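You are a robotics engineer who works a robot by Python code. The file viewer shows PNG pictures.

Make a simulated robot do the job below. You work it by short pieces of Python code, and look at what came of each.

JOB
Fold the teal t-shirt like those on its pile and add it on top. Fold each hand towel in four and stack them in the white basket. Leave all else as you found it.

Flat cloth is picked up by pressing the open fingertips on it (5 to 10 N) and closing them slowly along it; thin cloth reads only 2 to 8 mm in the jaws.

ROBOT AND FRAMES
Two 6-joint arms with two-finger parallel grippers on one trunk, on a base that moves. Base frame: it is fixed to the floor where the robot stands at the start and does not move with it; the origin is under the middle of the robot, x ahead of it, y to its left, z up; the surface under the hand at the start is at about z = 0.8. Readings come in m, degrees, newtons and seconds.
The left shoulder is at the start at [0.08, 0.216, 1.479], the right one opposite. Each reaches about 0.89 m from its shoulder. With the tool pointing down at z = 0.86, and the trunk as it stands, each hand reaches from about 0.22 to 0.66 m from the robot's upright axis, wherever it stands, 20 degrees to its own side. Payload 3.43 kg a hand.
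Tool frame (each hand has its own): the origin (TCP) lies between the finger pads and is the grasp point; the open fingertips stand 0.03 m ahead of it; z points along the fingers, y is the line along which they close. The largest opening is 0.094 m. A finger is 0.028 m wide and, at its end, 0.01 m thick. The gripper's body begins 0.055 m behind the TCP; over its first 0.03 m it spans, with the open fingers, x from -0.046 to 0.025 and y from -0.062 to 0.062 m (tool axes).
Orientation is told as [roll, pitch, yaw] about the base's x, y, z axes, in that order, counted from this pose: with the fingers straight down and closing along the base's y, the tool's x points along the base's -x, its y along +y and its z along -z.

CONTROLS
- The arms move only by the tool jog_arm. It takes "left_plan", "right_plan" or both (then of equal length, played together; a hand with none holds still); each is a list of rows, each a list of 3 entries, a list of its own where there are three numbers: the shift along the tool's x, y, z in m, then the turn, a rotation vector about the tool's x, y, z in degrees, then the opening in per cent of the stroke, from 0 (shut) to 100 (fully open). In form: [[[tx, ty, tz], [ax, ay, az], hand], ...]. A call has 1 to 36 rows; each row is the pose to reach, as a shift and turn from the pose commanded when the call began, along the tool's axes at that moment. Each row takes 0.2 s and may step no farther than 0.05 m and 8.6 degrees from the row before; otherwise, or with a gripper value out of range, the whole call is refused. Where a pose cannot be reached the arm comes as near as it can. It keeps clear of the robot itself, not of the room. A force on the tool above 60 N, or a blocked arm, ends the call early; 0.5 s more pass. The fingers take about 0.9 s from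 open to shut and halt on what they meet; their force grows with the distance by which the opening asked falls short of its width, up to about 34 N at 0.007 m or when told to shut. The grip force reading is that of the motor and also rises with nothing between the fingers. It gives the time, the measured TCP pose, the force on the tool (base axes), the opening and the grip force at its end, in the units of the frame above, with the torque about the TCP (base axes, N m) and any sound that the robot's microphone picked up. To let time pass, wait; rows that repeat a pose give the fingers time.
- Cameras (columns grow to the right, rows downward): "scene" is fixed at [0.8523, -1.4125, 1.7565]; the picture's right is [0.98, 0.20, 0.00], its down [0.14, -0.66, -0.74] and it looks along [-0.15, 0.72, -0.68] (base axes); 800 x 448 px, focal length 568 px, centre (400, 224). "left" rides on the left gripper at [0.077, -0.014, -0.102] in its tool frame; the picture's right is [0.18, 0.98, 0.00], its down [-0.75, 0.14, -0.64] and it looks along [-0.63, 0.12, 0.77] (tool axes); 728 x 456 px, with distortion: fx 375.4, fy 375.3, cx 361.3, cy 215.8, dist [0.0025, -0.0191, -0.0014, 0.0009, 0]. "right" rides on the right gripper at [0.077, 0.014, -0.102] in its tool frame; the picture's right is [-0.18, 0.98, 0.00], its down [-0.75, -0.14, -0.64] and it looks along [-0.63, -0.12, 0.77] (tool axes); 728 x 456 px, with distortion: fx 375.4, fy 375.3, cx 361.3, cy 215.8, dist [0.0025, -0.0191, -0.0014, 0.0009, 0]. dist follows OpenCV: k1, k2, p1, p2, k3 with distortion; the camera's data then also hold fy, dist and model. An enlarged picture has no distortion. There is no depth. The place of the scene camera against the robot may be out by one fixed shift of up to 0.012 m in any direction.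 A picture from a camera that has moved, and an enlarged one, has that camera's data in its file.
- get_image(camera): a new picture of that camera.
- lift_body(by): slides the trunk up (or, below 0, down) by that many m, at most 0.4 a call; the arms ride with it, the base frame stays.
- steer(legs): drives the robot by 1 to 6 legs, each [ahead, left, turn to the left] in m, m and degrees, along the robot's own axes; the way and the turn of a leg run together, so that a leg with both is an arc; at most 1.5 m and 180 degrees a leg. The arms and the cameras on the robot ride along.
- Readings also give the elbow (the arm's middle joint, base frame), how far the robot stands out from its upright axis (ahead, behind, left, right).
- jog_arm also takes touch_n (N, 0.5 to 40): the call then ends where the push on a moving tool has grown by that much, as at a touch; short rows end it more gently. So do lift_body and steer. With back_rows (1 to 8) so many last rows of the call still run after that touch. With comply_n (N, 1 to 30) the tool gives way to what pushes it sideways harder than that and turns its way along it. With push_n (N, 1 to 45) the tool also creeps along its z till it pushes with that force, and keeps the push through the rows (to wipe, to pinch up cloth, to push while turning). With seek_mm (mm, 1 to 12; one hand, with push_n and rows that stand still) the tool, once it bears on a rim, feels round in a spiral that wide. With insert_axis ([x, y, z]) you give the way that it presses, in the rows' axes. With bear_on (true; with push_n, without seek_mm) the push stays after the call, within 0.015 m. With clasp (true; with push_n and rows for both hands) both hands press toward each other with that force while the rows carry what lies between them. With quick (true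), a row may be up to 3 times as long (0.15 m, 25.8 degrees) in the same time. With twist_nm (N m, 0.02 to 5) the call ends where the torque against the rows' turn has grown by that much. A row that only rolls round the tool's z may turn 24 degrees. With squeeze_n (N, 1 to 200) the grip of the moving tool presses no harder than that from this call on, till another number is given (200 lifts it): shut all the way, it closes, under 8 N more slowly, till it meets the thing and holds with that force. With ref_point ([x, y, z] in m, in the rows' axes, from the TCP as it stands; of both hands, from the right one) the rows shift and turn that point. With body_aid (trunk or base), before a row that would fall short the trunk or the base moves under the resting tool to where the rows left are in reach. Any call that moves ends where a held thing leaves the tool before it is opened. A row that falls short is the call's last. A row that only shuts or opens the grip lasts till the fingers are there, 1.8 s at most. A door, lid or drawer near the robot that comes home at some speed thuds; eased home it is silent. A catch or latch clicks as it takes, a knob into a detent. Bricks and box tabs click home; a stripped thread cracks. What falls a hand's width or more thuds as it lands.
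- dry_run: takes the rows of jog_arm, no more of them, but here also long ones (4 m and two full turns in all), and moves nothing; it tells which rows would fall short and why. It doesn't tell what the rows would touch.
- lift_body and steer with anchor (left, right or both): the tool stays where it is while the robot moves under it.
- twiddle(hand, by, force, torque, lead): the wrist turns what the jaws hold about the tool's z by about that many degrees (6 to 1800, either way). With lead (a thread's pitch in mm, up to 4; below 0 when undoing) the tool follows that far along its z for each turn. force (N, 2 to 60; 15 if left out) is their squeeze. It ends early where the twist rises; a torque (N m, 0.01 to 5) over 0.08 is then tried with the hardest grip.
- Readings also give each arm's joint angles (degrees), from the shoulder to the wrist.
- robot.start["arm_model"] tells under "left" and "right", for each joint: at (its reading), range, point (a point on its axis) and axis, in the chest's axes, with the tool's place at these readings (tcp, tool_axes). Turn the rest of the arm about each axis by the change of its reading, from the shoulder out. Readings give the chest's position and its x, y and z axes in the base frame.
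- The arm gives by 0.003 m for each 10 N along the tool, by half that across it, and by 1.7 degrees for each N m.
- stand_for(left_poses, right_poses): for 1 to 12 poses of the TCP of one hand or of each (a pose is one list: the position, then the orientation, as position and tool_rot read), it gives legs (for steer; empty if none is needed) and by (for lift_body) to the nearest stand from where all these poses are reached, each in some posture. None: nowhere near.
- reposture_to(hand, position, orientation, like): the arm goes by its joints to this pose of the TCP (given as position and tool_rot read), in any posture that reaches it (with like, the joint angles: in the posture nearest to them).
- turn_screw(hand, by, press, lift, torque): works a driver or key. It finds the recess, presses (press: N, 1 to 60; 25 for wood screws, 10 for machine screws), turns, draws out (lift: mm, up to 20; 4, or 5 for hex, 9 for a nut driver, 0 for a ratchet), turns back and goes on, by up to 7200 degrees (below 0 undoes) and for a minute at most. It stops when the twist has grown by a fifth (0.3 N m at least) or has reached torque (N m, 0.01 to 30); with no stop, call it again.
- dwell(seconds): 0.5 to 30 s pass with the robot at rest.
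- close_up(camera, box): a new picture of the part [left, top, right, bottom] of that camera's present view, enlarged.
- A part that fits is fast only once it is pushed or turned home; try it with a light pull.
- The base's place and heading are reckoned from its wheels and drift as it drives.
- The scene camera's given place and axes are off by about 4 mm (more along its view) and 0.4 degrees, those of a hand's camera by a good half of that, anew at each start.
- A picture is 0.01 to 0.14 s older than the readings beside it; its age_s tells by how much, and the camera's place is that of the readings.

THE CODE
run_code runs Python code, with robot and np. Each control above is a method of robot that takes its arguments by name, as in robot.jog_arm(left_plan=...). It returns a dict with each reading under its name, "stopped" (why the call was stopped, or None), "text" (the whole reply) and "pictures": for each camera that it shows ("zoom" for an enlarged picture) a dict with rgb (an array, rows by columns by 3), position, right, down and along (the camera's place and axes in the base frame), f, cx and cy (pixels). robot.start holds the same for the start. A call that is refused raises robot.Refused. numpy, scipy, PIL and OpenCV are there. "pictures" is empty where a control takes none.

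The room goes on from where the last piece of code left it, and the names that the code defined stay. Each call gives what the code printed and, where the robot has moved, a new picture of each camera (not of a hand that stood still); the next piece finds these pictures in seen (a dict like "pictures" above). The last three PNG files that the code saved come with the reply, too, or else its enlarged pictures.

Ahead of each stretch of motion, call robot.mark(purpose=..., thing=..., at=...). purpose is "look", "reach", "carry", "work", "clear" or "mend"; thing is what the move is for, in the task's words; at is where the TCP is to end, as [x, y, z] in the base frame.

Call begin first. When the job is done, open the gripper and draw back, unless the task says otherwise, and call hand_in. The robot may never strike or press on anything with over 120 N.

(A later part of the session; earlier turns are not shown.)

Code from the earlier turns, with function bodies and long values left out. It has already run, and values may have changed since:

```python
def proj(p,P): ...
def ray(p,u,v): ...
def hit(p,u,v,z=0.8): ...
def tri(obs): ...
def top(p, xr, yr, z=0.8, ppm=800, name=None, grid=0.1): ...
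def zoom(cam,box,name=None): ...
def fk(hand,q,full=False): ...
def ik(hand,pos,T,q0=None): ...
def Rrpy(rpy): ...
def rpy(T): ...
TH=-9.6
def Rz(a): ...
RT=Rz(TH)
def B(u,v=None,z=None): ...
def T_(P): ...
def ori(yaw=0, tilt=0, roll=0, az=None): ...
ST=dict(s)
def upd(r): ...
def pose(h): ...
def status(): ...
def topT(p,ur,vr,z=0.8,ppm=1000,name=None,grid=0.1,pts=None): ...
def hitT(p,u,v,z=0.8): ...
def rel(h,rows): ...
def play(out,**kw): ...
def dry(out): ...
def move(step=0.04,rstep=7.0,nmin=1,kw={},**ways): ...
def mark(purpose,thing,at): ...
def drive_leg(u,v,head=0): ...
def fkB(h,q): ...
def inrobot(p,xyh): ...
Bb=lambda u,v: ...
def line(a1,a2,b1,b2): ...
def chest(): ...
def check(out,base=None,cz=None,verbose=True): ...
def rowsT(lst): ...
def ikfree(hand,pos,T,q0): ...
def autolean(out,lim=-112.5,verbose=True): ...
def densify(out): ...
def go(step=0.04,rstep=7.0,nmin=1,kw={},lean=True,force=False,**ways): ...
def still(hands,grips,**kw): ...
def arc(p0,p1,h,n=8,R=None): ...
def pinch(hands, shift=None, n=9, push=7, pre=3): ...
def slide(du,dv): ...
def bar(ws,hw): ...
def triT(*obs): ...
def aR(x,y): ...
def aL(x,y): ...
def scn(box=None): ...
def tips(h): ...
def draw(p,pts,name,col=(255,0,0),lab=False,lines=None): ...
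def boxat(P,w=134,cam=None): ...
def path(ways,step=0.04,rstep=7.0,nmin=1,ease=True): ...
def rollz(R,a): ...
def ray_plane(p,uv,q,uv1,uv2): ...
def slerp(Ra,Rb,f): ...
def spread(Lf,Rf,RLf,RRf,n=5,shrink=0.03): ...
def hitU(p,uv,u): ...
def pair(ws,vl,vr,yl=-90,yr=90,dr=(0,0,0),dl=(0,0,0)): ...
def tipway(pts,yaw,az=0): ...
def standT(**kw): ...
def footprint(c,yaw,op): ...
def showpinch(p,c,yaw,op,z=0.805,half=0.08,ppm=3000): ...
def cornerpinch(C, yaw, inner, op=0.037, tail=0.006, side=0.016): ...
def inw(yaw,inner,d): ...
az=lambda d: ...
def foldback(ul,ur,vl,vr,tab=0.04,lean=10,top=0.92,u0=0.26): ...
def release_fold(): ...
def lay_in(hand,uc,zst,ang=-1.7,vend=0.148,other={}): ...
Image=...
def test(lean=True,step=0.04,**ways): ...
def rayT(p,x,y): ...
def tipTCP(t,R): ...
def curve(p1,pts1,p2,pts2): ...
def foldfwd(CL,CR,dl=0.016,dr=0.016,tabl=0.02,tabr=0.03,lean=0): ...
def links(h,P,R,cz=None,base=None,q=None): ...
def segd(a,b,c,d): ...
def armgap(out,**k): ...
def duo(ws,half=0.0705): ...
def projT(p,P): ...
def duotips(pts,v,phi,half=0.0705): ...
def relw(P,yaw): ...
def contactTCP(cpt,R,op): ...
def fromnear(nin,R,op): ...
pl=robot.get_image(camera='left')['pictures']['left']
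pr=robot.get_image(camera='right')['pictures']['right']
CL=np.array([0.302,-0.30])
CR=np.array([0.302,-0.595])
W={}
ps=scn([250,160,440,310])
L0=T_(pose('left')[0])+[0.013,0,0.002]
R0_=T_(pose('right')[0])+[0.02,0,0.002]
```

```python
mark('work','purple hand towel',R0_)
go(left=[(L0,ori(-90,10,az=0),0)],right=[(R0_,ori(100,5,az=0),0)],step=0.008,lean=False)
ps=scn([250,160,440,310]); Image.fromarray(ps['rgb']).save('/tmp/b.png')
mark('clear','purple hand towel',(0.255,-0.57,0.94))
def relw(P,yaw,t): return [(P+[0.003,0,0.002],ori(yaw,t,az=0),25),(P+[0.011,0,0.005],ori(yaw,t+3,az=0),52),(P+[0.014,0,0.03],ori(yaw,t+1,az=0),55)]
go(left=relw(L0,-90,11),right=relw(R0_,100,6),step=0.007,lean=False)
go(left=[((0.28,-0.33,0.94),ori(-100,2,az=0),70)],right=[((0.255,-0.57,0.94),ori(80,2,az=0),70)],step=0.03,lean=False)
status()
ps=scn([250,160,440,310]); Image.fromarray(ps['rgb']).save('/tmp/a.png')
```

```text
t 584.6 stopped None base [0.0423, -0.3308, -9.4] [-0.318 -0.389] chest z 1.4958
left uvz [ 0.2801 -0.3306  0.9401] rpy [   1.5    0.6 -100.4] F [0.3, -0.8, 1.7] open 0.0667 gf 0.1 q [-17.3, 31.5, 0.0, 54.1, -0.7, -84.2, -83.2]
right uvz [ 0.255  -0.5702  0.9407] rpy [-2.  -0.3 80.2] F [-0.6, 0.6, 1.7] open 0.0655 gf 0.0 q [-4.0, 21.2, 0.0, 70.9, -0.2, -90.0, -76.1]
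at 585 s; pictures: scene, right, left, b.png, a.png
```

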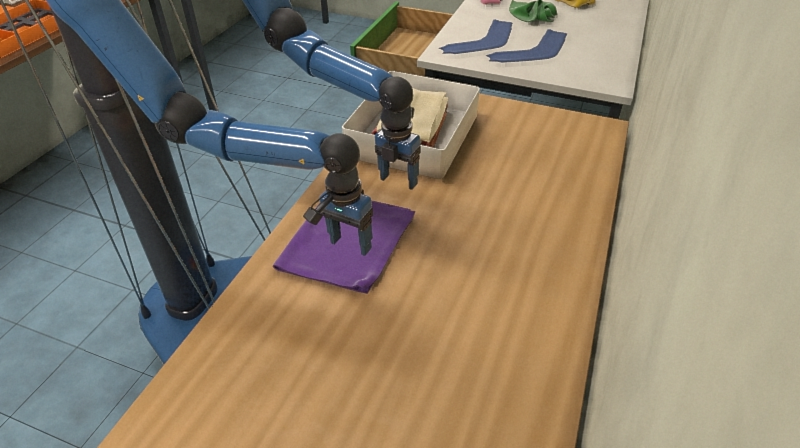

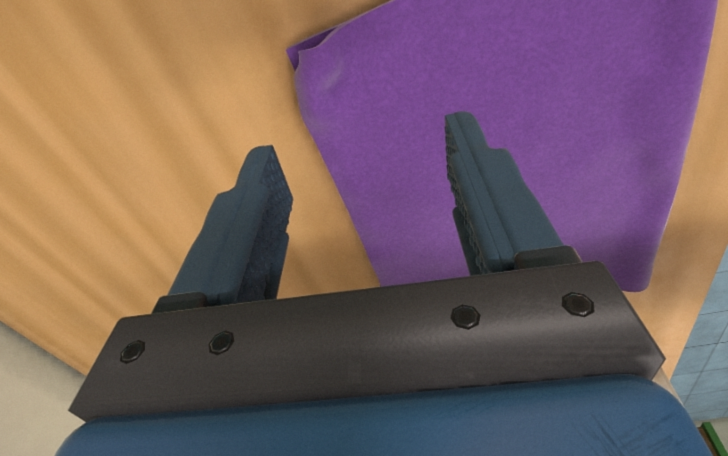

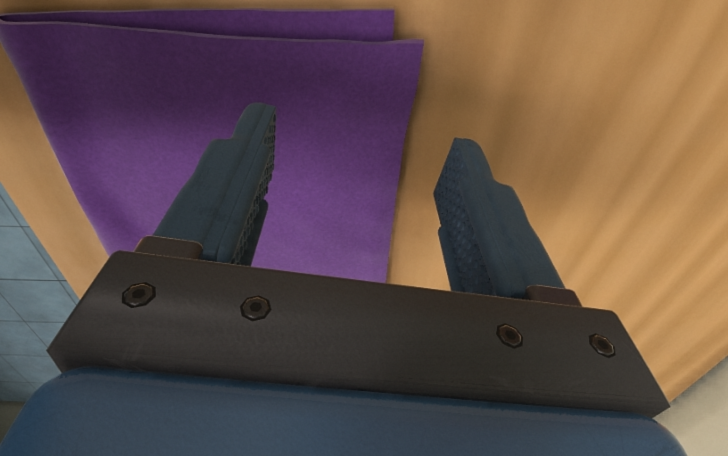

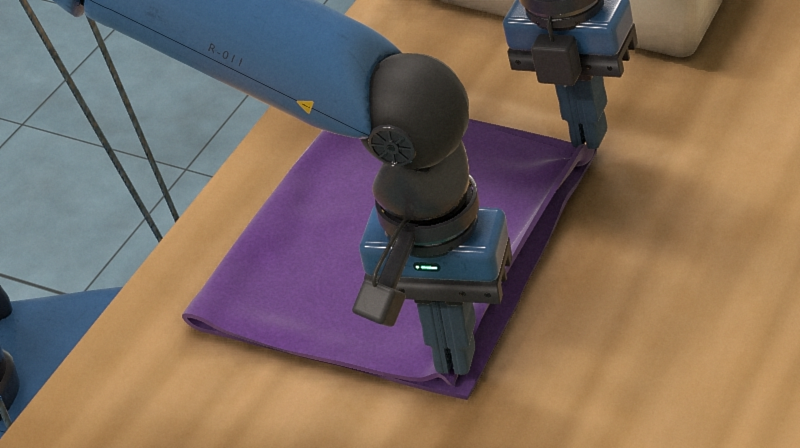

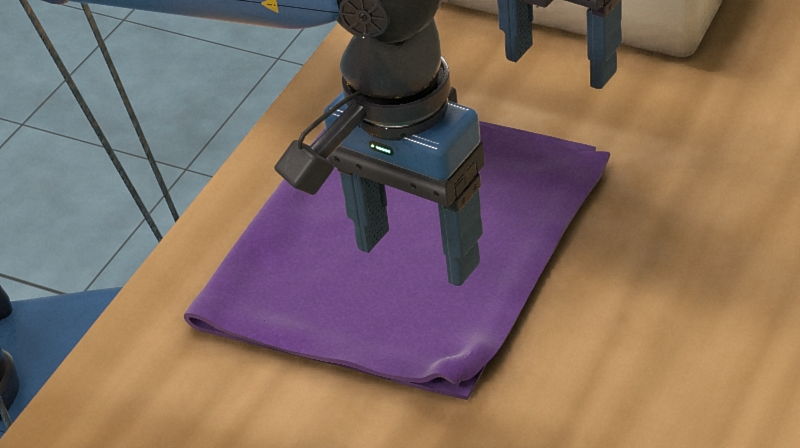

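```python
v0=-0.45
mark('reach','purple hand towel',(0.116,v0,0.84))
r=upd(robot.steer(legs=[drive_leg(-0.312,-0.224,-30)])); print(r['stopped']); status()
Wp=dict(left=[((0.253,-0.457,0.945),ori(-155),72),((0.258,v0,0.945),ori(-180,1,az=180),72)],right=[((0.093,-0.557,0.945),ori(25,2,az=0),72),((0.116,v0,0.945),ori(0,3,az=0),72)])
out=path(Wp,0.035,8,1); g=armgap(out); print(g[:,0])
if g[:,0].min()>0.098:
    go(step=0.035,rstep=8,lean=False,**Wp); status()
pl=robot.get_image(camera='left')['pictures']['left']; pr=robot.get_image(camera='right')['pictures']['right']
Image.fromarray(np.hstack([topT(pl,(0.0,0.4),(-0.68,-0.22),z=0.808,ppm=1200,grid=0.05),topT(pr,(0.0,0.4),(-0.68,-0.22),z=0.808,ppm=1200,grid=0.05)])).save('/tmp/a.png')
```

```text
None
t 587.0 stopped None base [0.0777, -0.1665, -39.0] [-0.311 -0.221] chest z 1.4958
left uvz [ 0.2381 -0.4634  0.9405] rpy [   1.6    0.5 -130. ] F [-1.2, 0.3, 0.0] open 0.0667 gf 0.2 q [-17.3, 31.5, 0.0, 54.1, -0.7, -84.2, -83.1]
right uvz [ 0.0976 -0.6591  0.9411] rpy [-2.1 -0.3 50.5] F [-1.3, -1.9, 0.3] open 0.0655 gf 0.1 q [-4.0, 21.2, 0.0, 70.8, -0.2, -90.0, -76.1]
[0.233 0.22  0.206 0.189 0.17  0.148 0.123 0.111]
t 589.1 stopped None base [0.0778, -0.1666, -39.0] [-0.31  -0.221] chest z 1.4958
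left uvz [ 0.2584 -0.4511  0.9451] rpy [-1.000e-01 -8.000e-01  1.799e+02] F [-1.2, -1.4, 0.8] open 0.0667 gf 0.0 q [-14.4, 34.3, 0.0, 50.2, 0.5, -85.1, -136.3]
right uvz [ 0.1151 -0.4508  0.9447] rpy [-0.1 -3.2 -0.2] F [-0.2, 0.8, 0.4] open 0.0684 gf 0.1 q [-29.1, 15.1, 0.0, 80.5, -0.1, -92.4, -0.2]
at 589 s; pictures: scene, right, left, a.png
```

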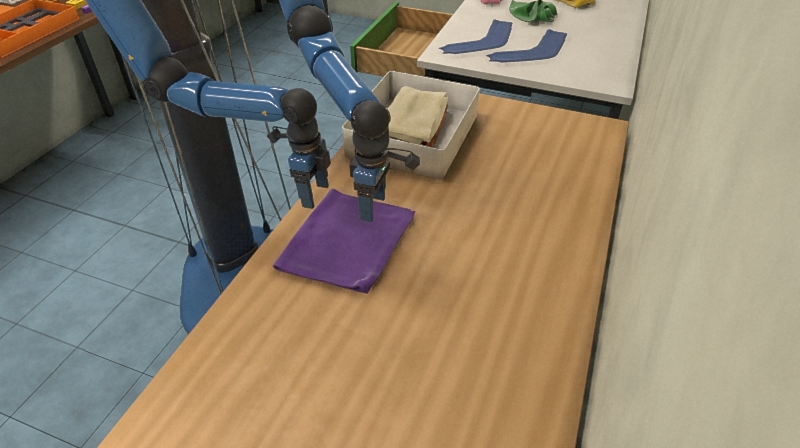

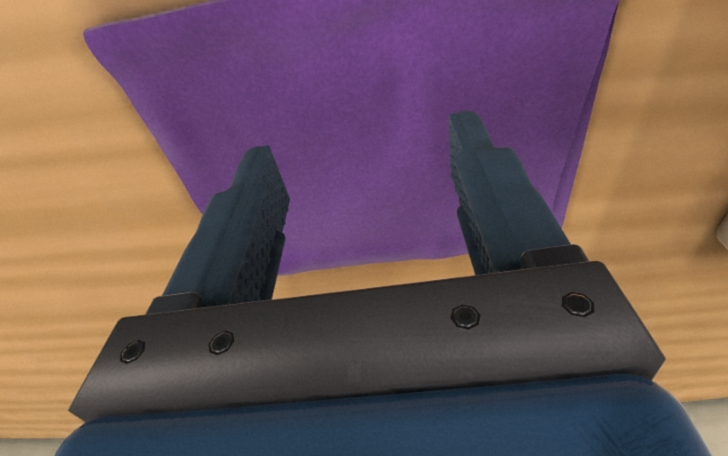

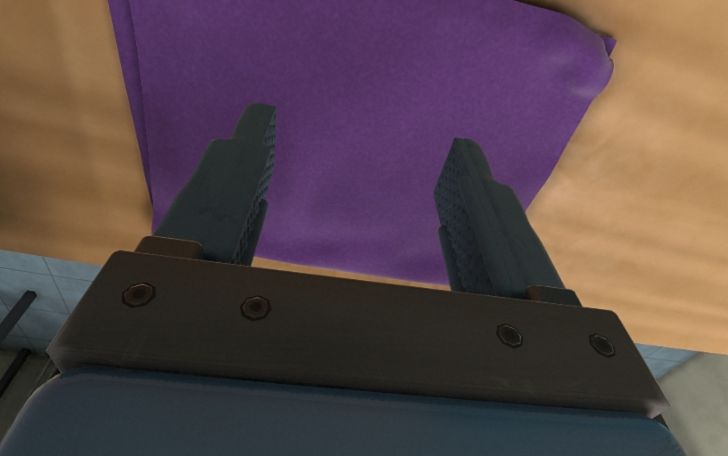

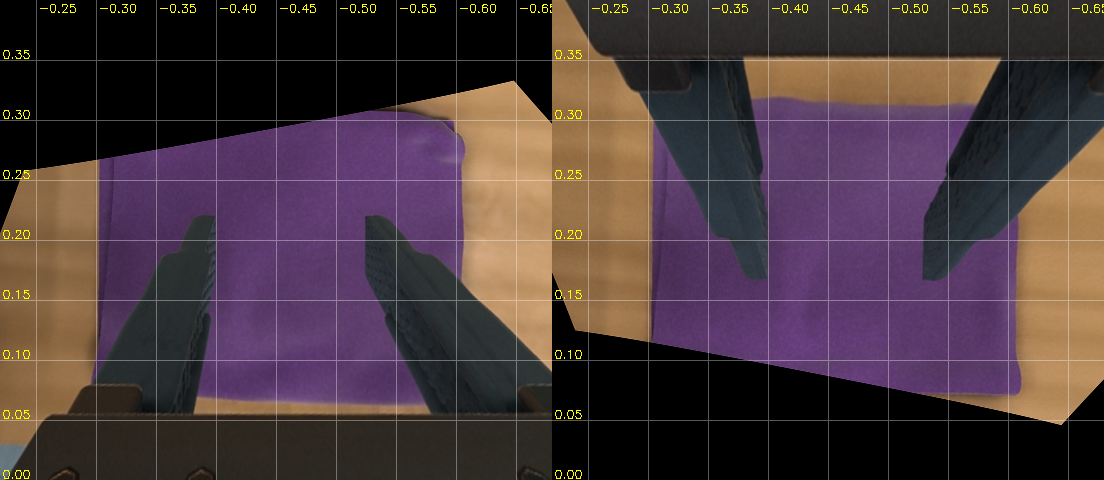

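```python
r=upd(robot.lift_body(by=-0.075))
go(left=[((0.258,-0.455,0.843),ori(-180,1,az=180),72)],right=[((0.116,-0.454,0.843),ori(0,3,az=0),72)],step=0.015,lean=False)
pinch(['left','right'],None,pre=6,n=4,push=9)
status()
ps=scn([250,160,440,310]); Image.fromarray(ps['rgb']).save('/tmp/a.png')
```

```text
STOP: stopped in row 9 (right hand): the held thing left the tool; the commanded pose is now the measured one
t 596.2 stopped stopped in row 9 (right hand): the held thing left the tool; the commanded pose is now the measured one base [0.0778, -0.1666, -39.0] [-0.31  -0.221] chest z 1.4211
left uvz [ 0.2589 -0.4555  0.8379] rpy [ 1.000e-01 -1.400e+00  1.799e+02] F [-2.7, -2.3, 5.2] open 0.0163 gf 4.3 q [-14.4, 38.6, 0.0, 36.3, 1.1, -75.8, -136.4]
right uvz [ 0.1179 -0.4544  0.8381] rpy [-0.1 -3.1  0.2] F [-0.2, -0.2, 6.0] open 0.0154 gf 2.8 q [-28.7, 16.1, 0.0, 73.2, 0.0, -86.3, -1.1]
at 596 s; pictures: scene, right, left, a.png
```

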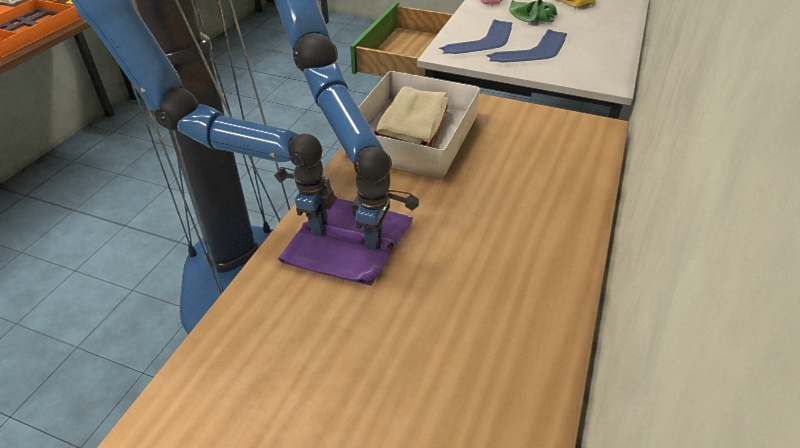

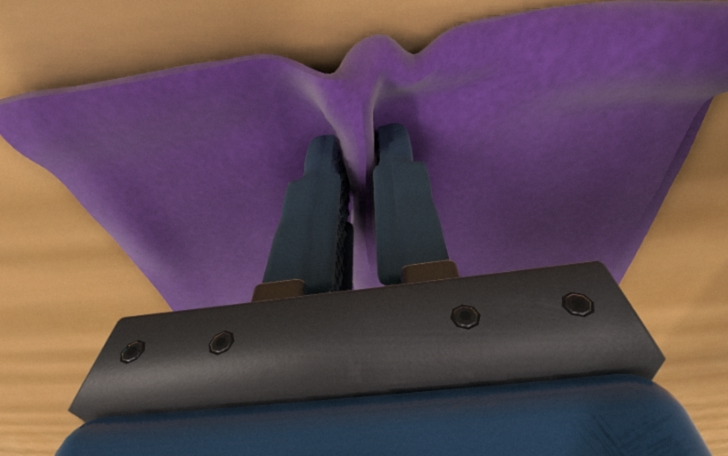

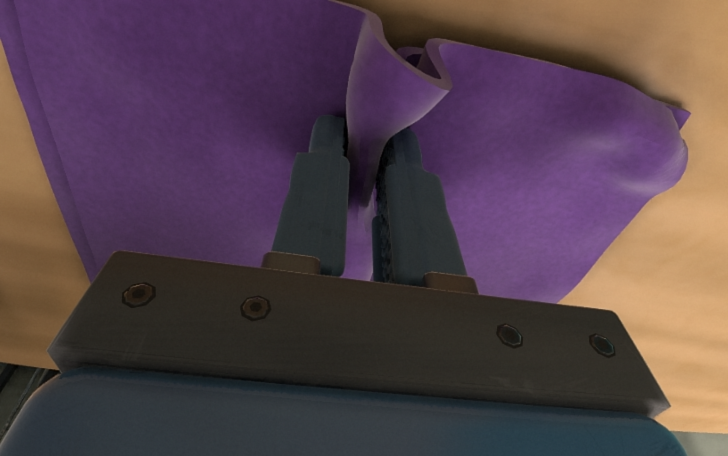

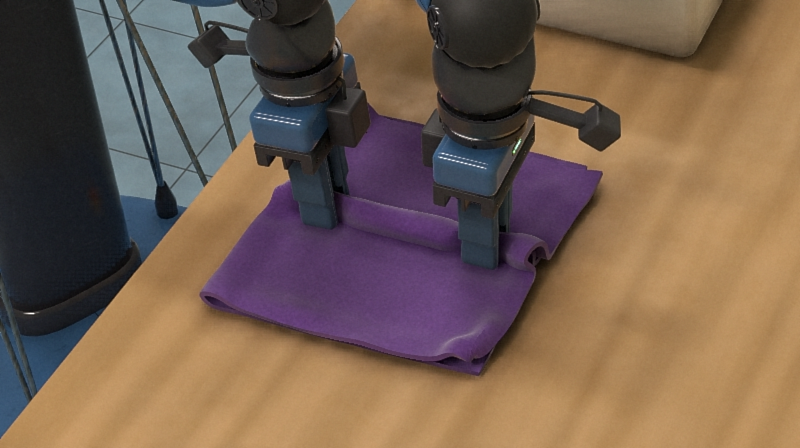

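```python
r=still(['left','right'],[0,0],push_n=8); status()
ps=scn([250,160,440,310]); Image.fromarray(ps['rgb']).save('/tmp/a.png')
```

```text
t 597.5 stopped None base [0.0778, -0.1667, -39.0] [-0.31  -0.222] chest z 1.4213
left uvz [ 0.2588 -0.4562  0.8373] rpy [  0.2  -1.2 179.8] F [-1.7, -2.4, 8.5] open 0.0091 gf 34.2 q [-14.5, 38.8, 0.0, 35.7, 1.0, -75.2, -136.5]
right uvz [ 0.1186 -0.4545  0.8374] rpy [-0.1 -3.4  0.2] F [-0.3, -2.2, 5.8] open 0.0082 gf 33.0 q [-28.6, 16.2, 0.0, 73.0, 0.0, -85.8, -1.1]
at 598 s; pictures: scene, right, left, a.png
```

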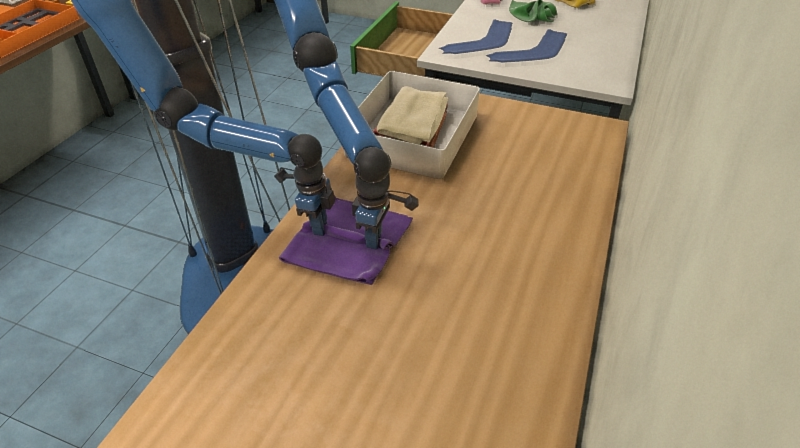

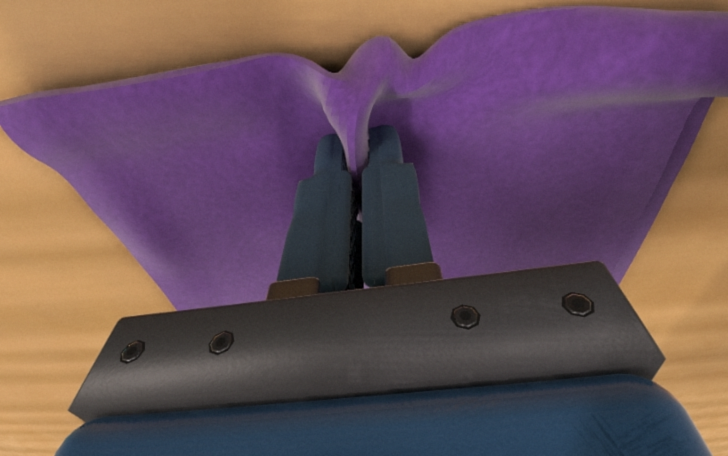

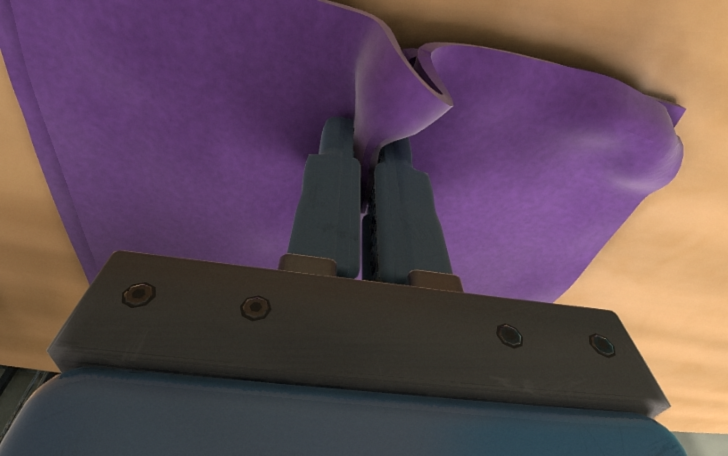

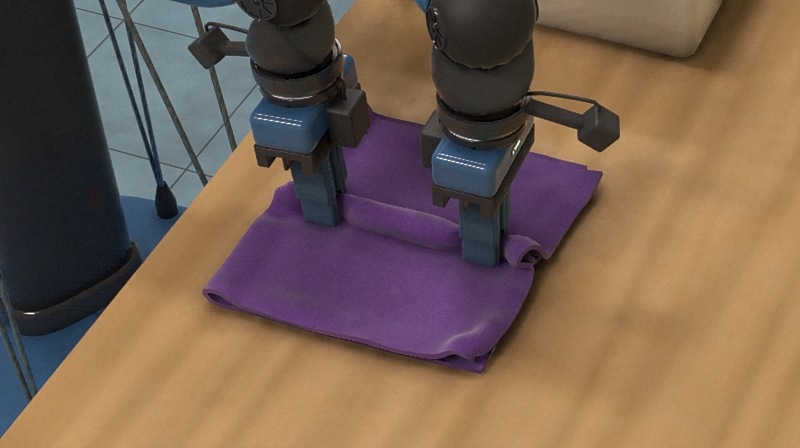

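```python
mark('work','purple hand towel',(0.08,-0.52,1.095))
r=upd(robot.lift_body(by=0.074)); print(r['stopped'],ST['left_opening'],ST['right_opening'])
bu,bv=T_([*ST['robot x, y, heading'][:2],0])[:2]; hd=ST['robot x, y, heading'][2]-TH
ce=np.array([bu,bv,0])+Rz(hd)@np.array([0.49,0,0]); print(ce,hd)
W=duo([((0.185,-0.455,0.975),3,0),((0.157,-0.459,1.04),30,5),((ce[0],ce[1],1.095),90+hd,15)],half=0.070)
out=test(step=0.03,lean=False,**W); g=armgap(out)[:,0]; print(g)
if g.min()>0.098 and min(ST['left_opening'],ST['right_opening'])>0.006: go(step=0.03,lean=False,**W)
status()
ps=scn([230,100,420,270]); Image.fromarray(ps['rgb']).save('/tmp/a.png')
```

```text
None 0.0089 0.0079
[ 0.11649848 -0.46211006  0.        ] -29.4
12 every row is in reach
[0.112 0.106 0.104 0.11  0.12  0.13  0.136 0.139 0.14  0.14  0.14  0.14 ]
t 602.0 stopped None base [0.0778, -0.1666, -39.0] [-0.31  -0.221] chest z 1.4957
left uvz [ 0.1503 -0.4015  1.0948] rpy [ 1.490e+01 -1.000e-01 -1.196e+02] F [0.0, -2.3, 1.5] open 0.0086 gf 33.9 q [-22.3, 10.3, 0.0, 113.7, -5.9, -110.1, -70.4]
right uvz [ 0.0821 -0.5234  1.0954] rpy [-14.9  -0.2  60.5] F [-0.8, 0.6, 0.0] open 0.0079 gf 30.4 q [-22.0, 10.4, 0.0, 113.8, -5.6, -110.2, -70.7]
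at 602 s; pictures: scene, right, left, a.png
```

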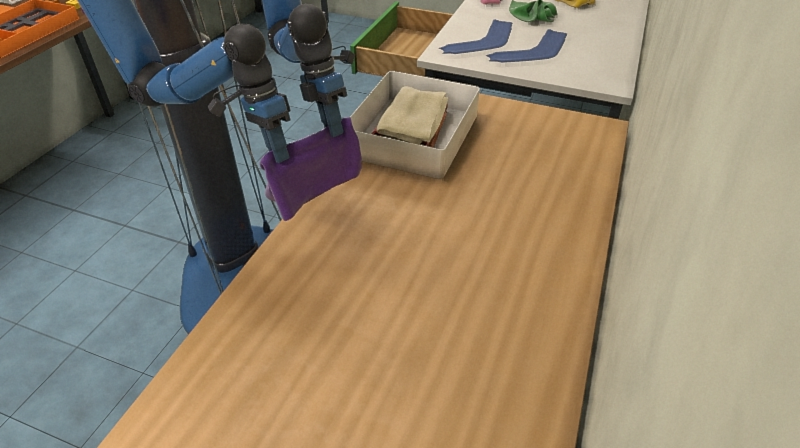

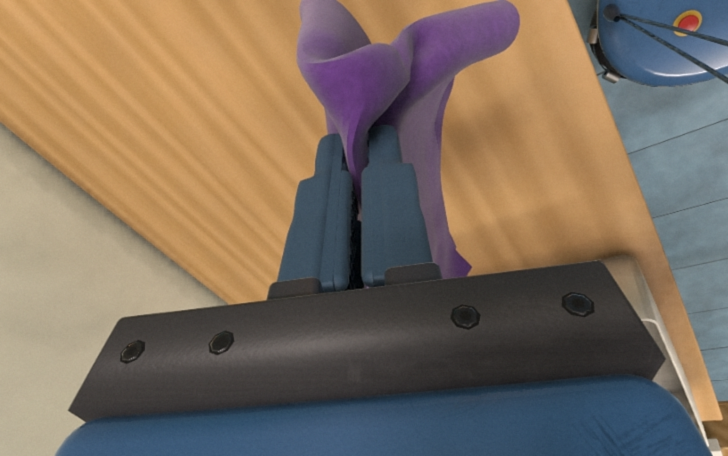

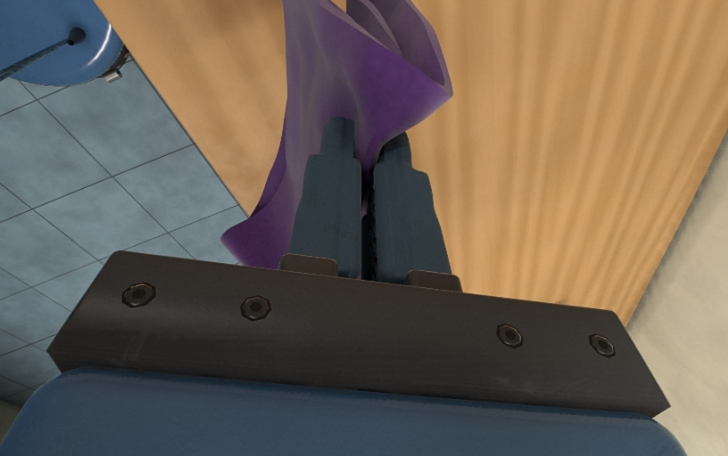

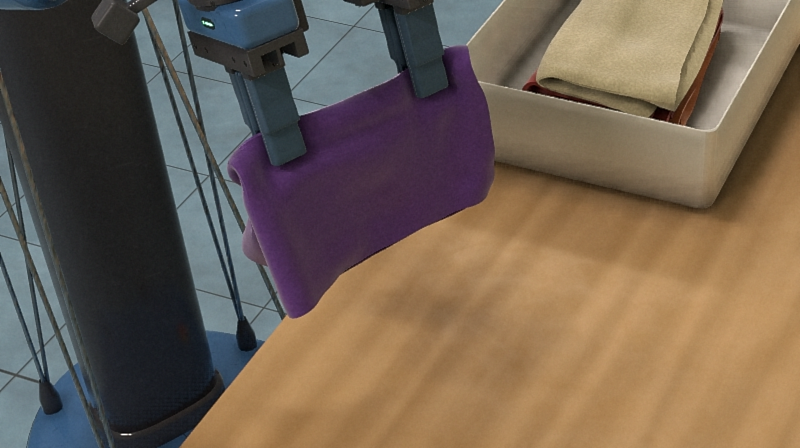

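```python
mark('carry','purple hand towel',(0.09,-0.02,1.095))
r=upd(robot.steer(legs=[drive_leg(-0.40,0.045,0)])); print(r['stopped']); status()
ps=scn([320,10,480,160]); Image.fromarray(ps['rgb']).save('/tmp/a.png')
pl=robot.get_image(camera='left')['pictures']['left']; pr=robot.get_image(camera='right')['pictures']['right']
Image.fromarray(np.hstack([topT(pl,(0.0,0.4),(-0.2,0.26),z=0.885,ppm=1200,grid=0.05),topT(pr,(0.0,0.4),(-0.2,0.26),z=0.885,ppm=1200,grid=0.05)])).save('/tmp/b.png')
for h in('left','right'):
    P,R=pose(h); print(h,np.round(projT(ps,T_(P+0.03*R[:,2]))))
```

```text
None
t 605.3 stopped None base [0.037, 0.1083, -8.8] [-0.396  0.043] chest z 1.4957
left uvz [0.0899 0.1174 1.0952] rpy [ 15.    0.  -89.4] F [-0.7, -2.2, 1.3] open 0.0086 gf 34.0 q [-22.4, 10.5, 0.0, 113.6, -6.1, -110.1, -70.2]
right uvz [ 0.0909 -0.0221  1.096 ] rpy [-15.1   0.   90.6] F [-0.9, 2.6, -0.4] open 0.0079 gf 30.7 q [-22.1, 10.3, 0.0, 113.9, -5.9, -110.0, -70.8]
left [391.  75.]
right [334. 137.]
at 606 s; pictures: scene, right, left, a.png, b.png
```

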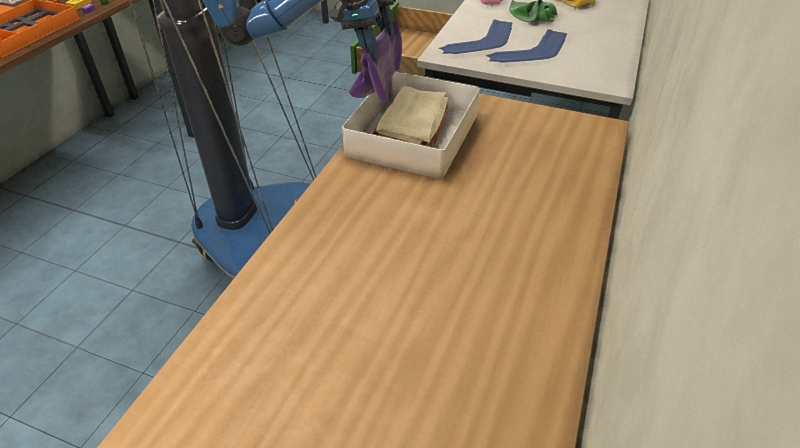

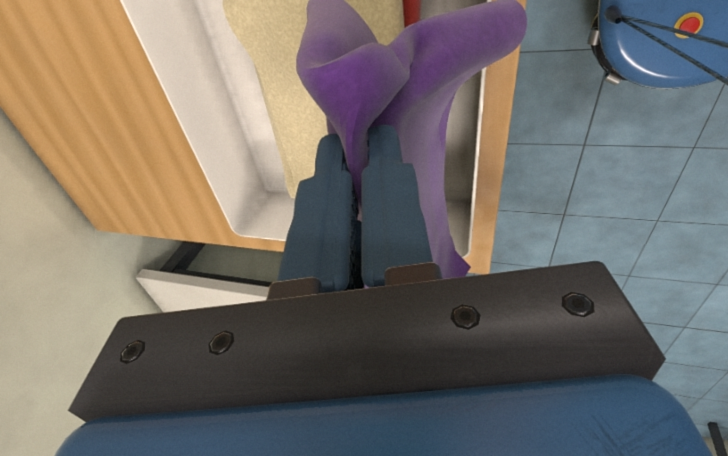

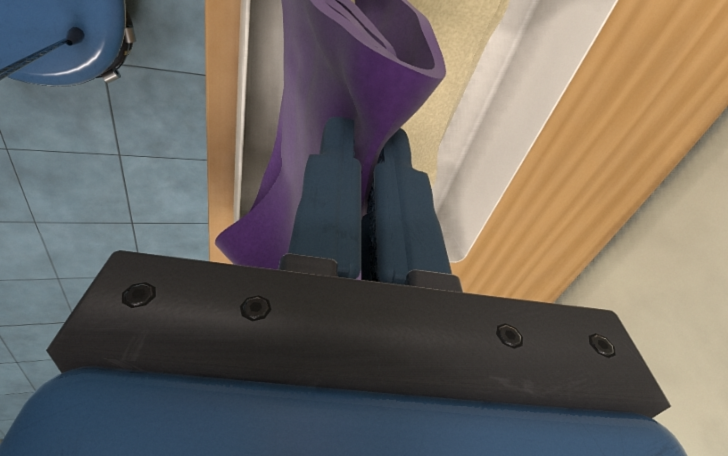

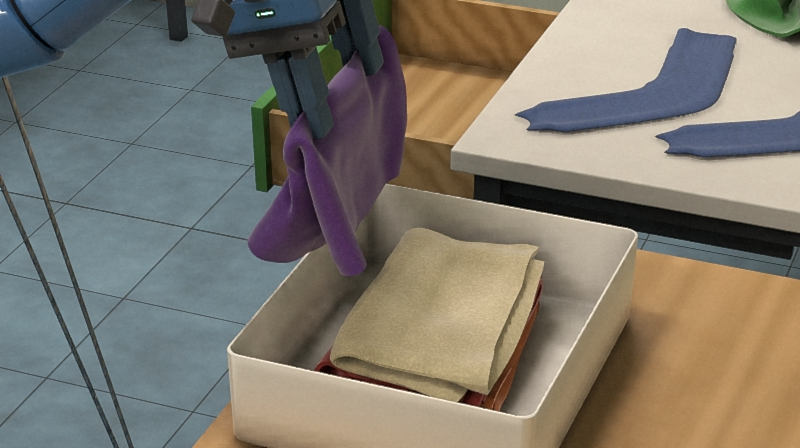

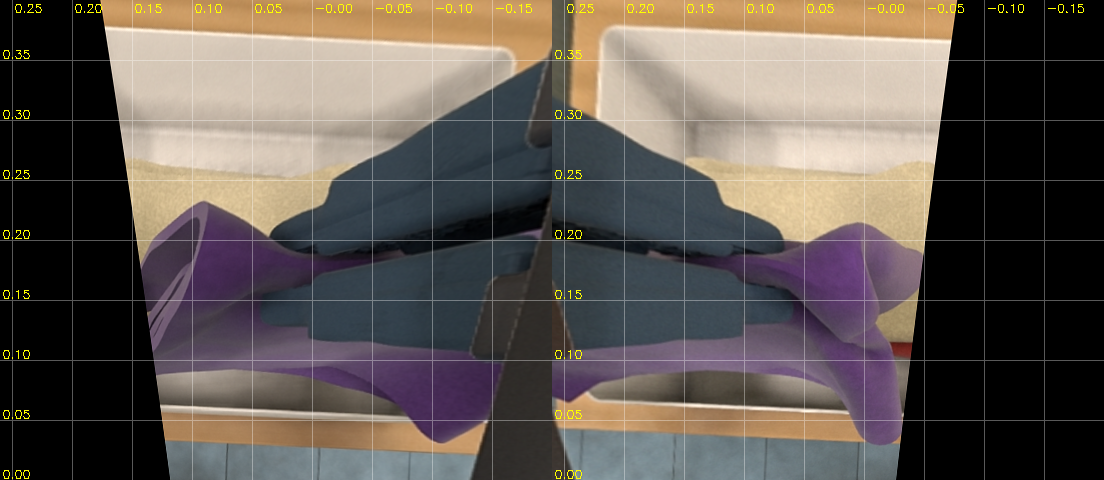

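```python
a1=hitT(pr,236,234,0.897); s1=hitT(ps,636,234,0.897); a2=hitT(pl,461,260,0.897); s2=hitT(ps,530,414,0.897)
print(a1,s1,a1-s1); print(a2,s2,a2-s2)
off=((a1-s1)+(a2-s2))/2; off[2]=0
pso=dict(ps); pso['position']=np.array(ps['position'])+RT@off
for h in('left','right'):
    P,R=pose(h); print(h,np.round(projT(pso,T_(P+0.03*R[:,2]))))
print('beige far-left top corner',triT((pso,537,247),(pr,290,196)))
for n,(x,y) in dict(nl=(415,230),nr=(333,352),fr=(488,392),fl=(537,247)).items(): print(n,[hitT(pso,x,y,z).round(3).tolist() for z in (0.875,0.89)])
print('near leg corner',triT((pso,255,252),(pr,520,20)),triT((pso,255,252),(pl,222,243)))
print('far leg corner',triT((pso,352,274),(pr,322,0)))
print('near leg left corner',hitT(pr,470,268,0.955))
```

```text
[0.36268338 0.20423996 0.897     ] [0.3275069  0.21028723 0.897     ] [ 0.03517648 -0.00604727  0.        ]
[ 0.34415368 -0.15180857  0.897     ] [ 0.32537113 -0.12936554  0.897     ] [ 0.01878255 -0.02244303  0.        ]
left [370.  64.]
right [313. 125.]
beige far-left top corner ([0.2658, 0.1437, 0.8905], [0.0012, 0.0012])
nl [[0.129, 0.16, 0.875], [0.138, 0.134, 0.89]]
nr [[0.139, -0.084, 0.875], [0.149, -0.106, 0.89]]
fr [[0.297, -0.094, 0.875], [0.304, -0.115, 0.89]]
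fl [[0.258, 0.172, 0.875], [0.266, 0.147, 0.89]]
near leg corner ([0.0363, -0.0296, 0.9305], [0.0001, 0.0001]) ([0.0426, -0.0499, 0.9439], [0.0039, 0.0039])
far leg corner ([0.1505, -0.0589, 0.9474], [0.001, 0.001])
near leg left corner [0.06200475 0.16861607 0.955     ]
at 606 s; pictures: none, as the robot has not moved
```

```python
def mk(l0): return duotips([(0.108,1.04,l0+6),(0.118,1.008,l0),(0.152,1.0,l0-4),(0.195,0.975,min(l0-4,-4))],0.03,88.2,half=0.070)
for l0 in (-4,0,4):
    out=path(mk(l0),0.018,7,1); print(l0,dry(densify(out))[:160]); 
for t in (0,4,8):
    W2=duotips([(0.23,0.94,t-2),(0.247,0.905,t)],0.03,88.2,half=0.070)
    print(t,dry(densify(path(W2,0.03,7,1)))[:200])
```

```text
-4 every row is in reach
0 every row is in reach
4 every row is in reach
0 left hand would fall short: row 9 (row 9: the arm is stretched; short by 0.011 m and 0.0 degrees; the last pose is in reach with the trunk moved by -0.15 m; with body_aid the robot looks for a place f
4 every row is in reach
8 every row is in reach
at 606 s; pictures: scene
```

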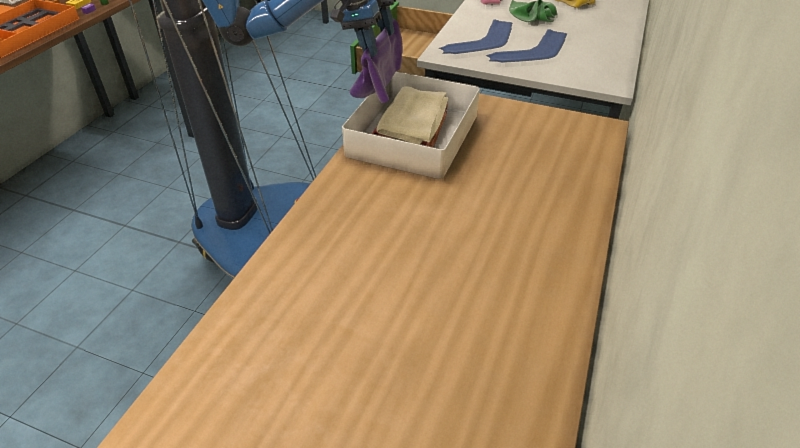

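```python
mark('carry','purple hand towel',(0.245,-0.04,0.935))
W=duotips([(0.106,1.04,2),(0.112,1.008,-4),(0.148,0.998,-8),(0.18,0.982,-8)],0.03,88.2,half=0.070)
go(step=0.018,lean=False,**W); status()
ps=scn([345,40,475,160]); Image.fromarray(ps['rgb']).save('/tmp/a.png')
```

```text
t 608.7 stopped None base [0.037, 0.1081, -8.8] [-0.396  0.043] chest z 1.4957
left uvz [0.1864 0.0987 1.0117] rpy [ -7.9   0.  -91.5] F [1.3, -2.3, 2.1] open 0.0086 gf 34.2 q [-17.3, 35.3, 0.0, 60.1, 2.1, -103.0, -74.3]
right uvz [ 0.1822 -0.041   1.0118] rpy [ 7.8  0.1 88.4] F [0.0, 0.5, -0.9] open 0.0077 gf 30.7 q [-13.4, 32.1, 0.0, 65.7, 2.1, -105.3, -74.2]
at 609 s; pictures: scene, right, left, a.png
```

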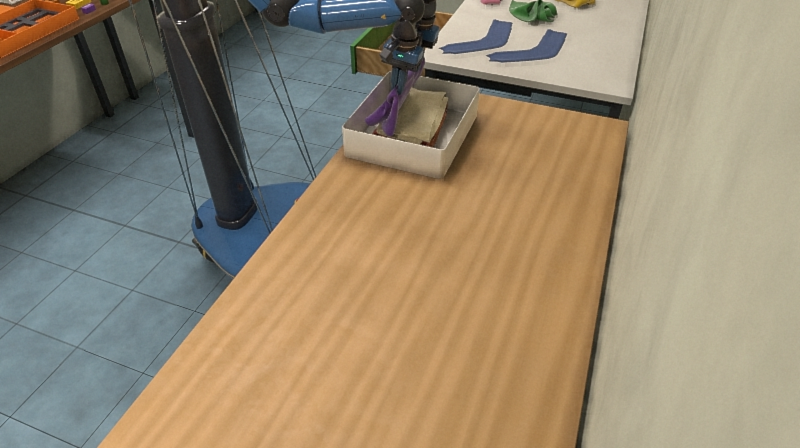

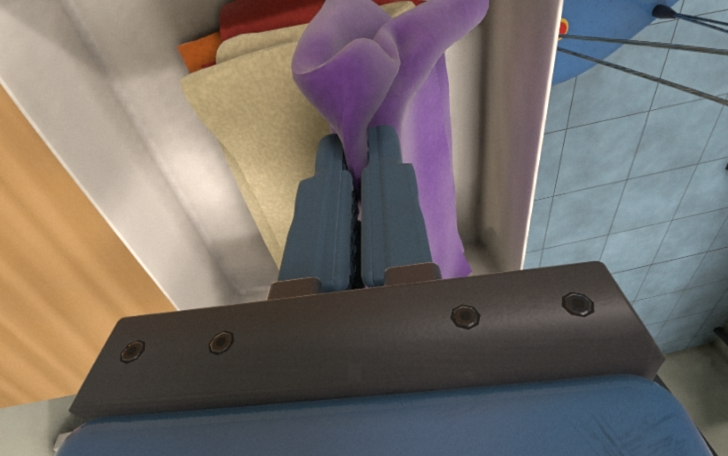

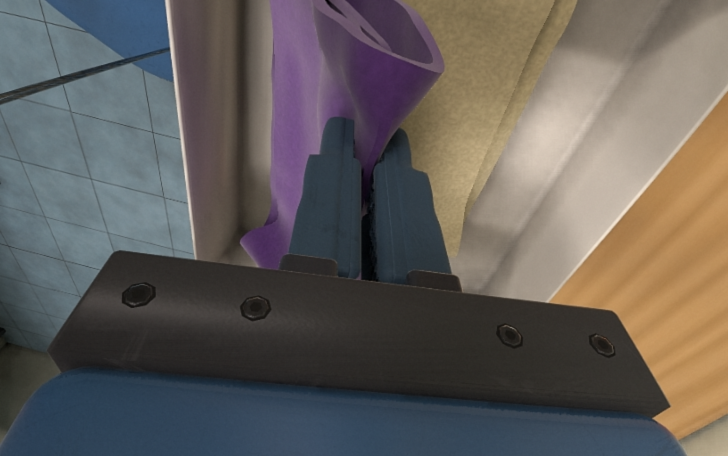

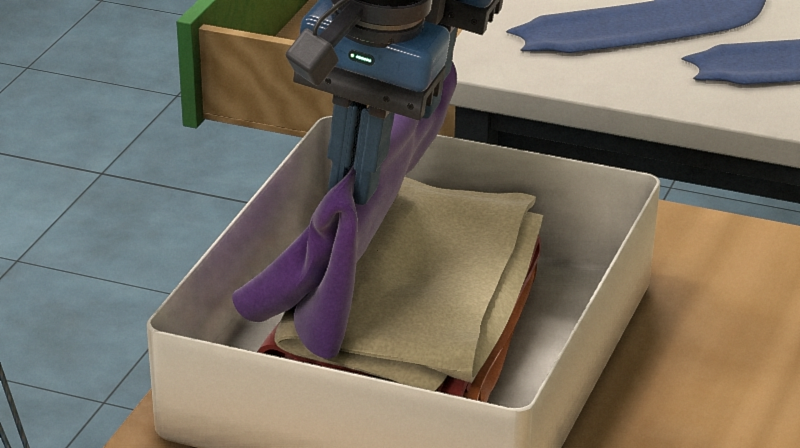

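```python
ps=scn([365,100,425,150]); Image.fromarray(ps['rgb']).save('/tmp/a.png')
pso=dict(ps); pso['position']=np.array(ps['position'])+RT@np.array([0.017,0,0])
z1=zoom('right',[270,0,510,120],'/tmp/b.png')
```

```text
at 609 s; pictures: a.png, b.png
```

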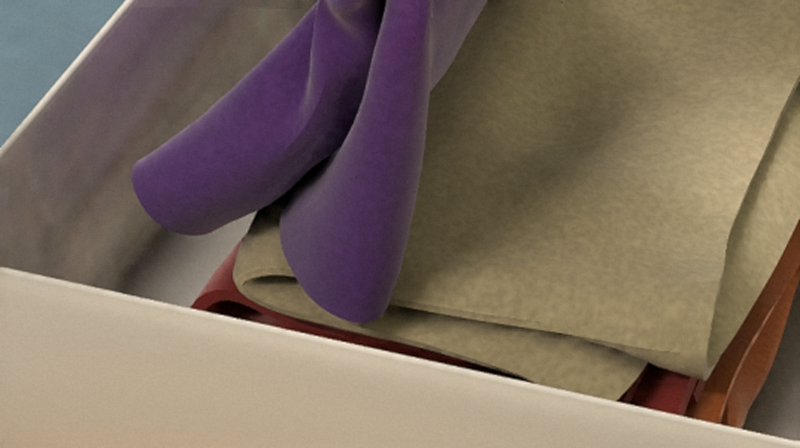

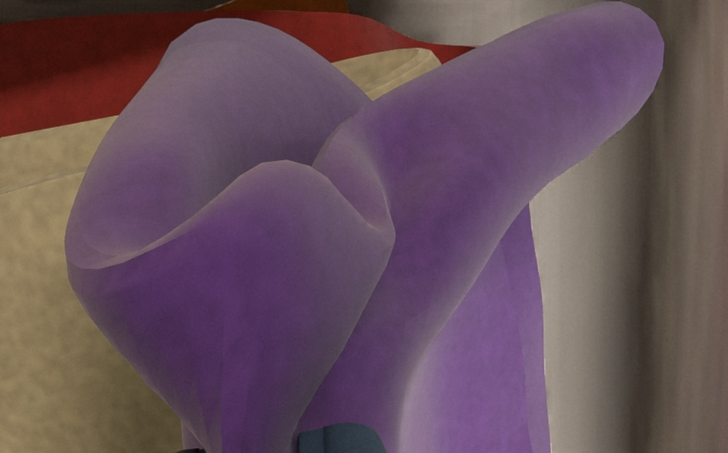

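```python
print('corner',triT((pso,365,322),(z1,215,19)))
print('corner inner',triT((pso,282,235),(z1,372,100)))
print('top leg corner',triT((pso,150,205),(z1,640,15)))
print('beige near-right fold',triT((pso,236,272),(z1,432,50)))
print('beige top edge', curve(pso,[(400,308),(450,316)],z1,[(0,193),(80,173)]).round(3))
print('purple top of fold',triT((pso,395,0),(z1,70,255)))
```

```text
corner ([0.17, -0.0792, 0.8635], [0.0035, 0.0035])
corner inner ([0.1407, -0.0633, 0.879], [0.0011, 0.0011])
top leg corner ([0.0928, -0.065, 0.8809], [0.0022, 0.0022])
beige near-right fold ([0.1251, -0.0654, 0.8628], [0.0008, 0.0008])
beige top edge [[ 0.191 -0.067  0.869]
 [ 0.198 -0.062  0.862]]
purple top of fold ([0.1907, -0.0829, 0.985], [0.0043, 0.0043])
at 609 s; pictures: none, as the robot has not moved
```

```python
W=dict(left=[],right=[])
for (u,z,t),v in [((0.205,0.96,-7),0.032),((0.228,0.93,-2),0.036),((0.243,0.895,5),0.039)]:
    w=duotips([(u,z,t)],v,88.2,half=0.070); W['left']+=w['left']; W['right']+=w['right']
go(step=0.014,lean=False,**W); status()
ps=scn([365,60,475,160]); Image.fromarray(ps['rgb']).save('/tmp/a.png')
```

```text
t 611.1 stopped None base [0.037, 0.1081, -8.8] [-0.396  0.043] chest z 1.4957
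left uvz [0.2426 0.1086 0.9247] rpy [  4.4   0.1 -91.7] F [-1.3, -3.2, 1.9] open 0.0086 gf 34.0 q [-15.9, 43.0, 0.0, 30.3, -1.2, -69.1, -75.9]
right uvz [ 0.2389 -0.0304  0.9247] rpy [-4.3  0.  88.4] F [1.0, 0.0, 2.9] open 0.0077 gf 30.1 q [-14.2, 39.4, 0.0, 37.1, -1.3, -72.4, -73.4]
at 611 s; pictures: scene, right, left, a.png
```

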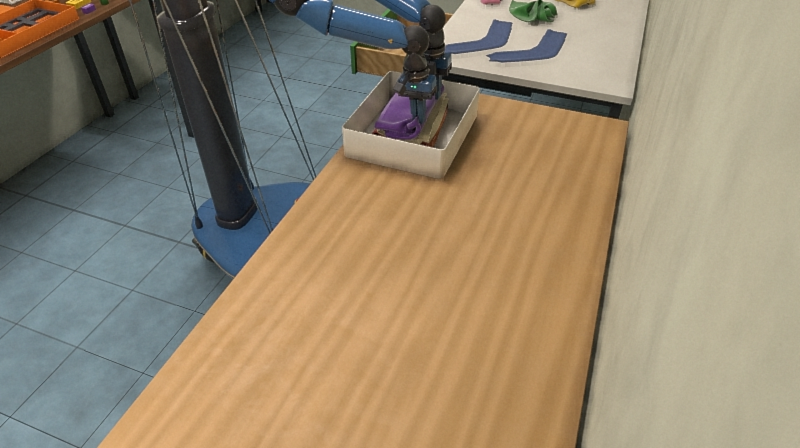

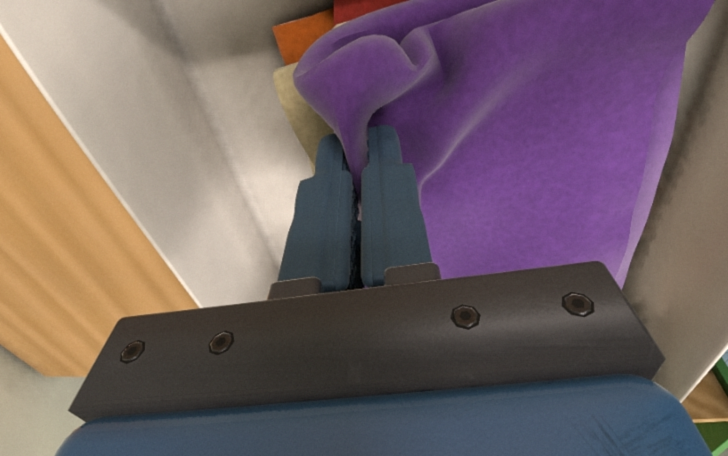

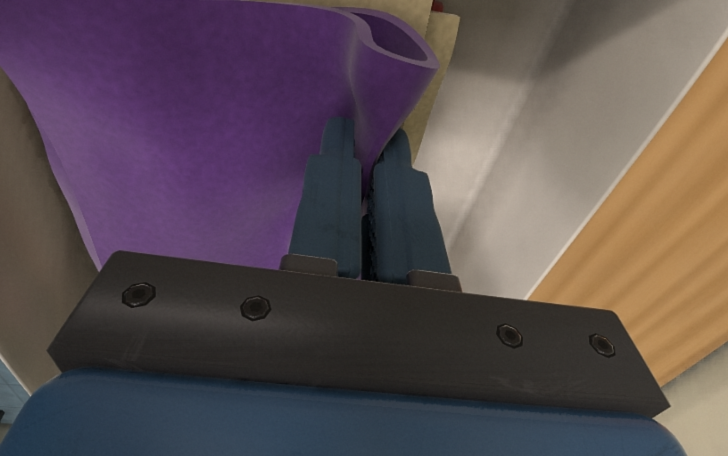

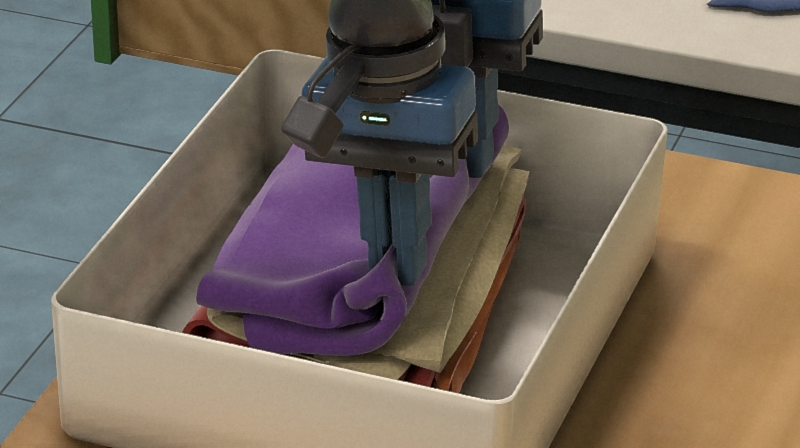

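```python
mark('clear','purple hand towel',(0.2,-0.07,1.04))
L0=T_(pose('left')[0]);R0_=T_(pose('right')[0])
def relw(P,yaw): return [(P+[0.005,0,0.0],ori(yaw,6,az=0),28),(P+[0.015,0,0.002],ori(yaw,8,az=0),58),(P+[0.019,0,0.035],ori(yaw,6,az=0),62)]
go(left=relw(L0,-91.8),right=relw(R0_,88.2),step=0.008,lean=False)
go(left=[((0.235,0.15,1.04),ori(-85,4,az=0),75)],right=[((0.23,-0.075,1.04),ori(85,4,az=0),75)],step=0.035)
status()
ps=scn([365,60,475,160]); Image.fromarray(ps['rgb']).save('/tmp/a.png')
pl=robot.get_image(camera='left')['pictures']['left']; pr=robot.get_image(camera='right')['pictures']['right']
Image.fromarray(np.hstack([topT(pl,(0.0,0.4),(-0.2,0.26),z=0.895,ppm=1200,grid=0.05),topT(pr,(0.0,0.4),(-0.2,0.26),z=0.895,ppm=1200,grid=0.05)])).save('/tmp/b.png')
```

```text
t 615.0 stopped None base [0.037, 0.1081, -8.8] [-0.396  0.043] chest z 1.4957
left uvz [0.2352 0.1504 1.0407] rpy [  4.   -0.2 -84.9] F [0.1, -2.5, 0.8] open 0.0689 gf 0.0 q [-11.9, 34.1, 0.0, 67.8, -1.0, -97.9, -73.5]
right uvz [ 0.2297 -0.0748  1.0399] rpy [-4.  -0.4 85. ] F [-0.2, -2.0, 1.4] open 0.0706 gf 0.0 q [-9.8, 32.0, 0.0, 71.3, -0.7, -99.3, -74.8]
at 615 s; pictures: scene, right, left, a.png, b.png
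```

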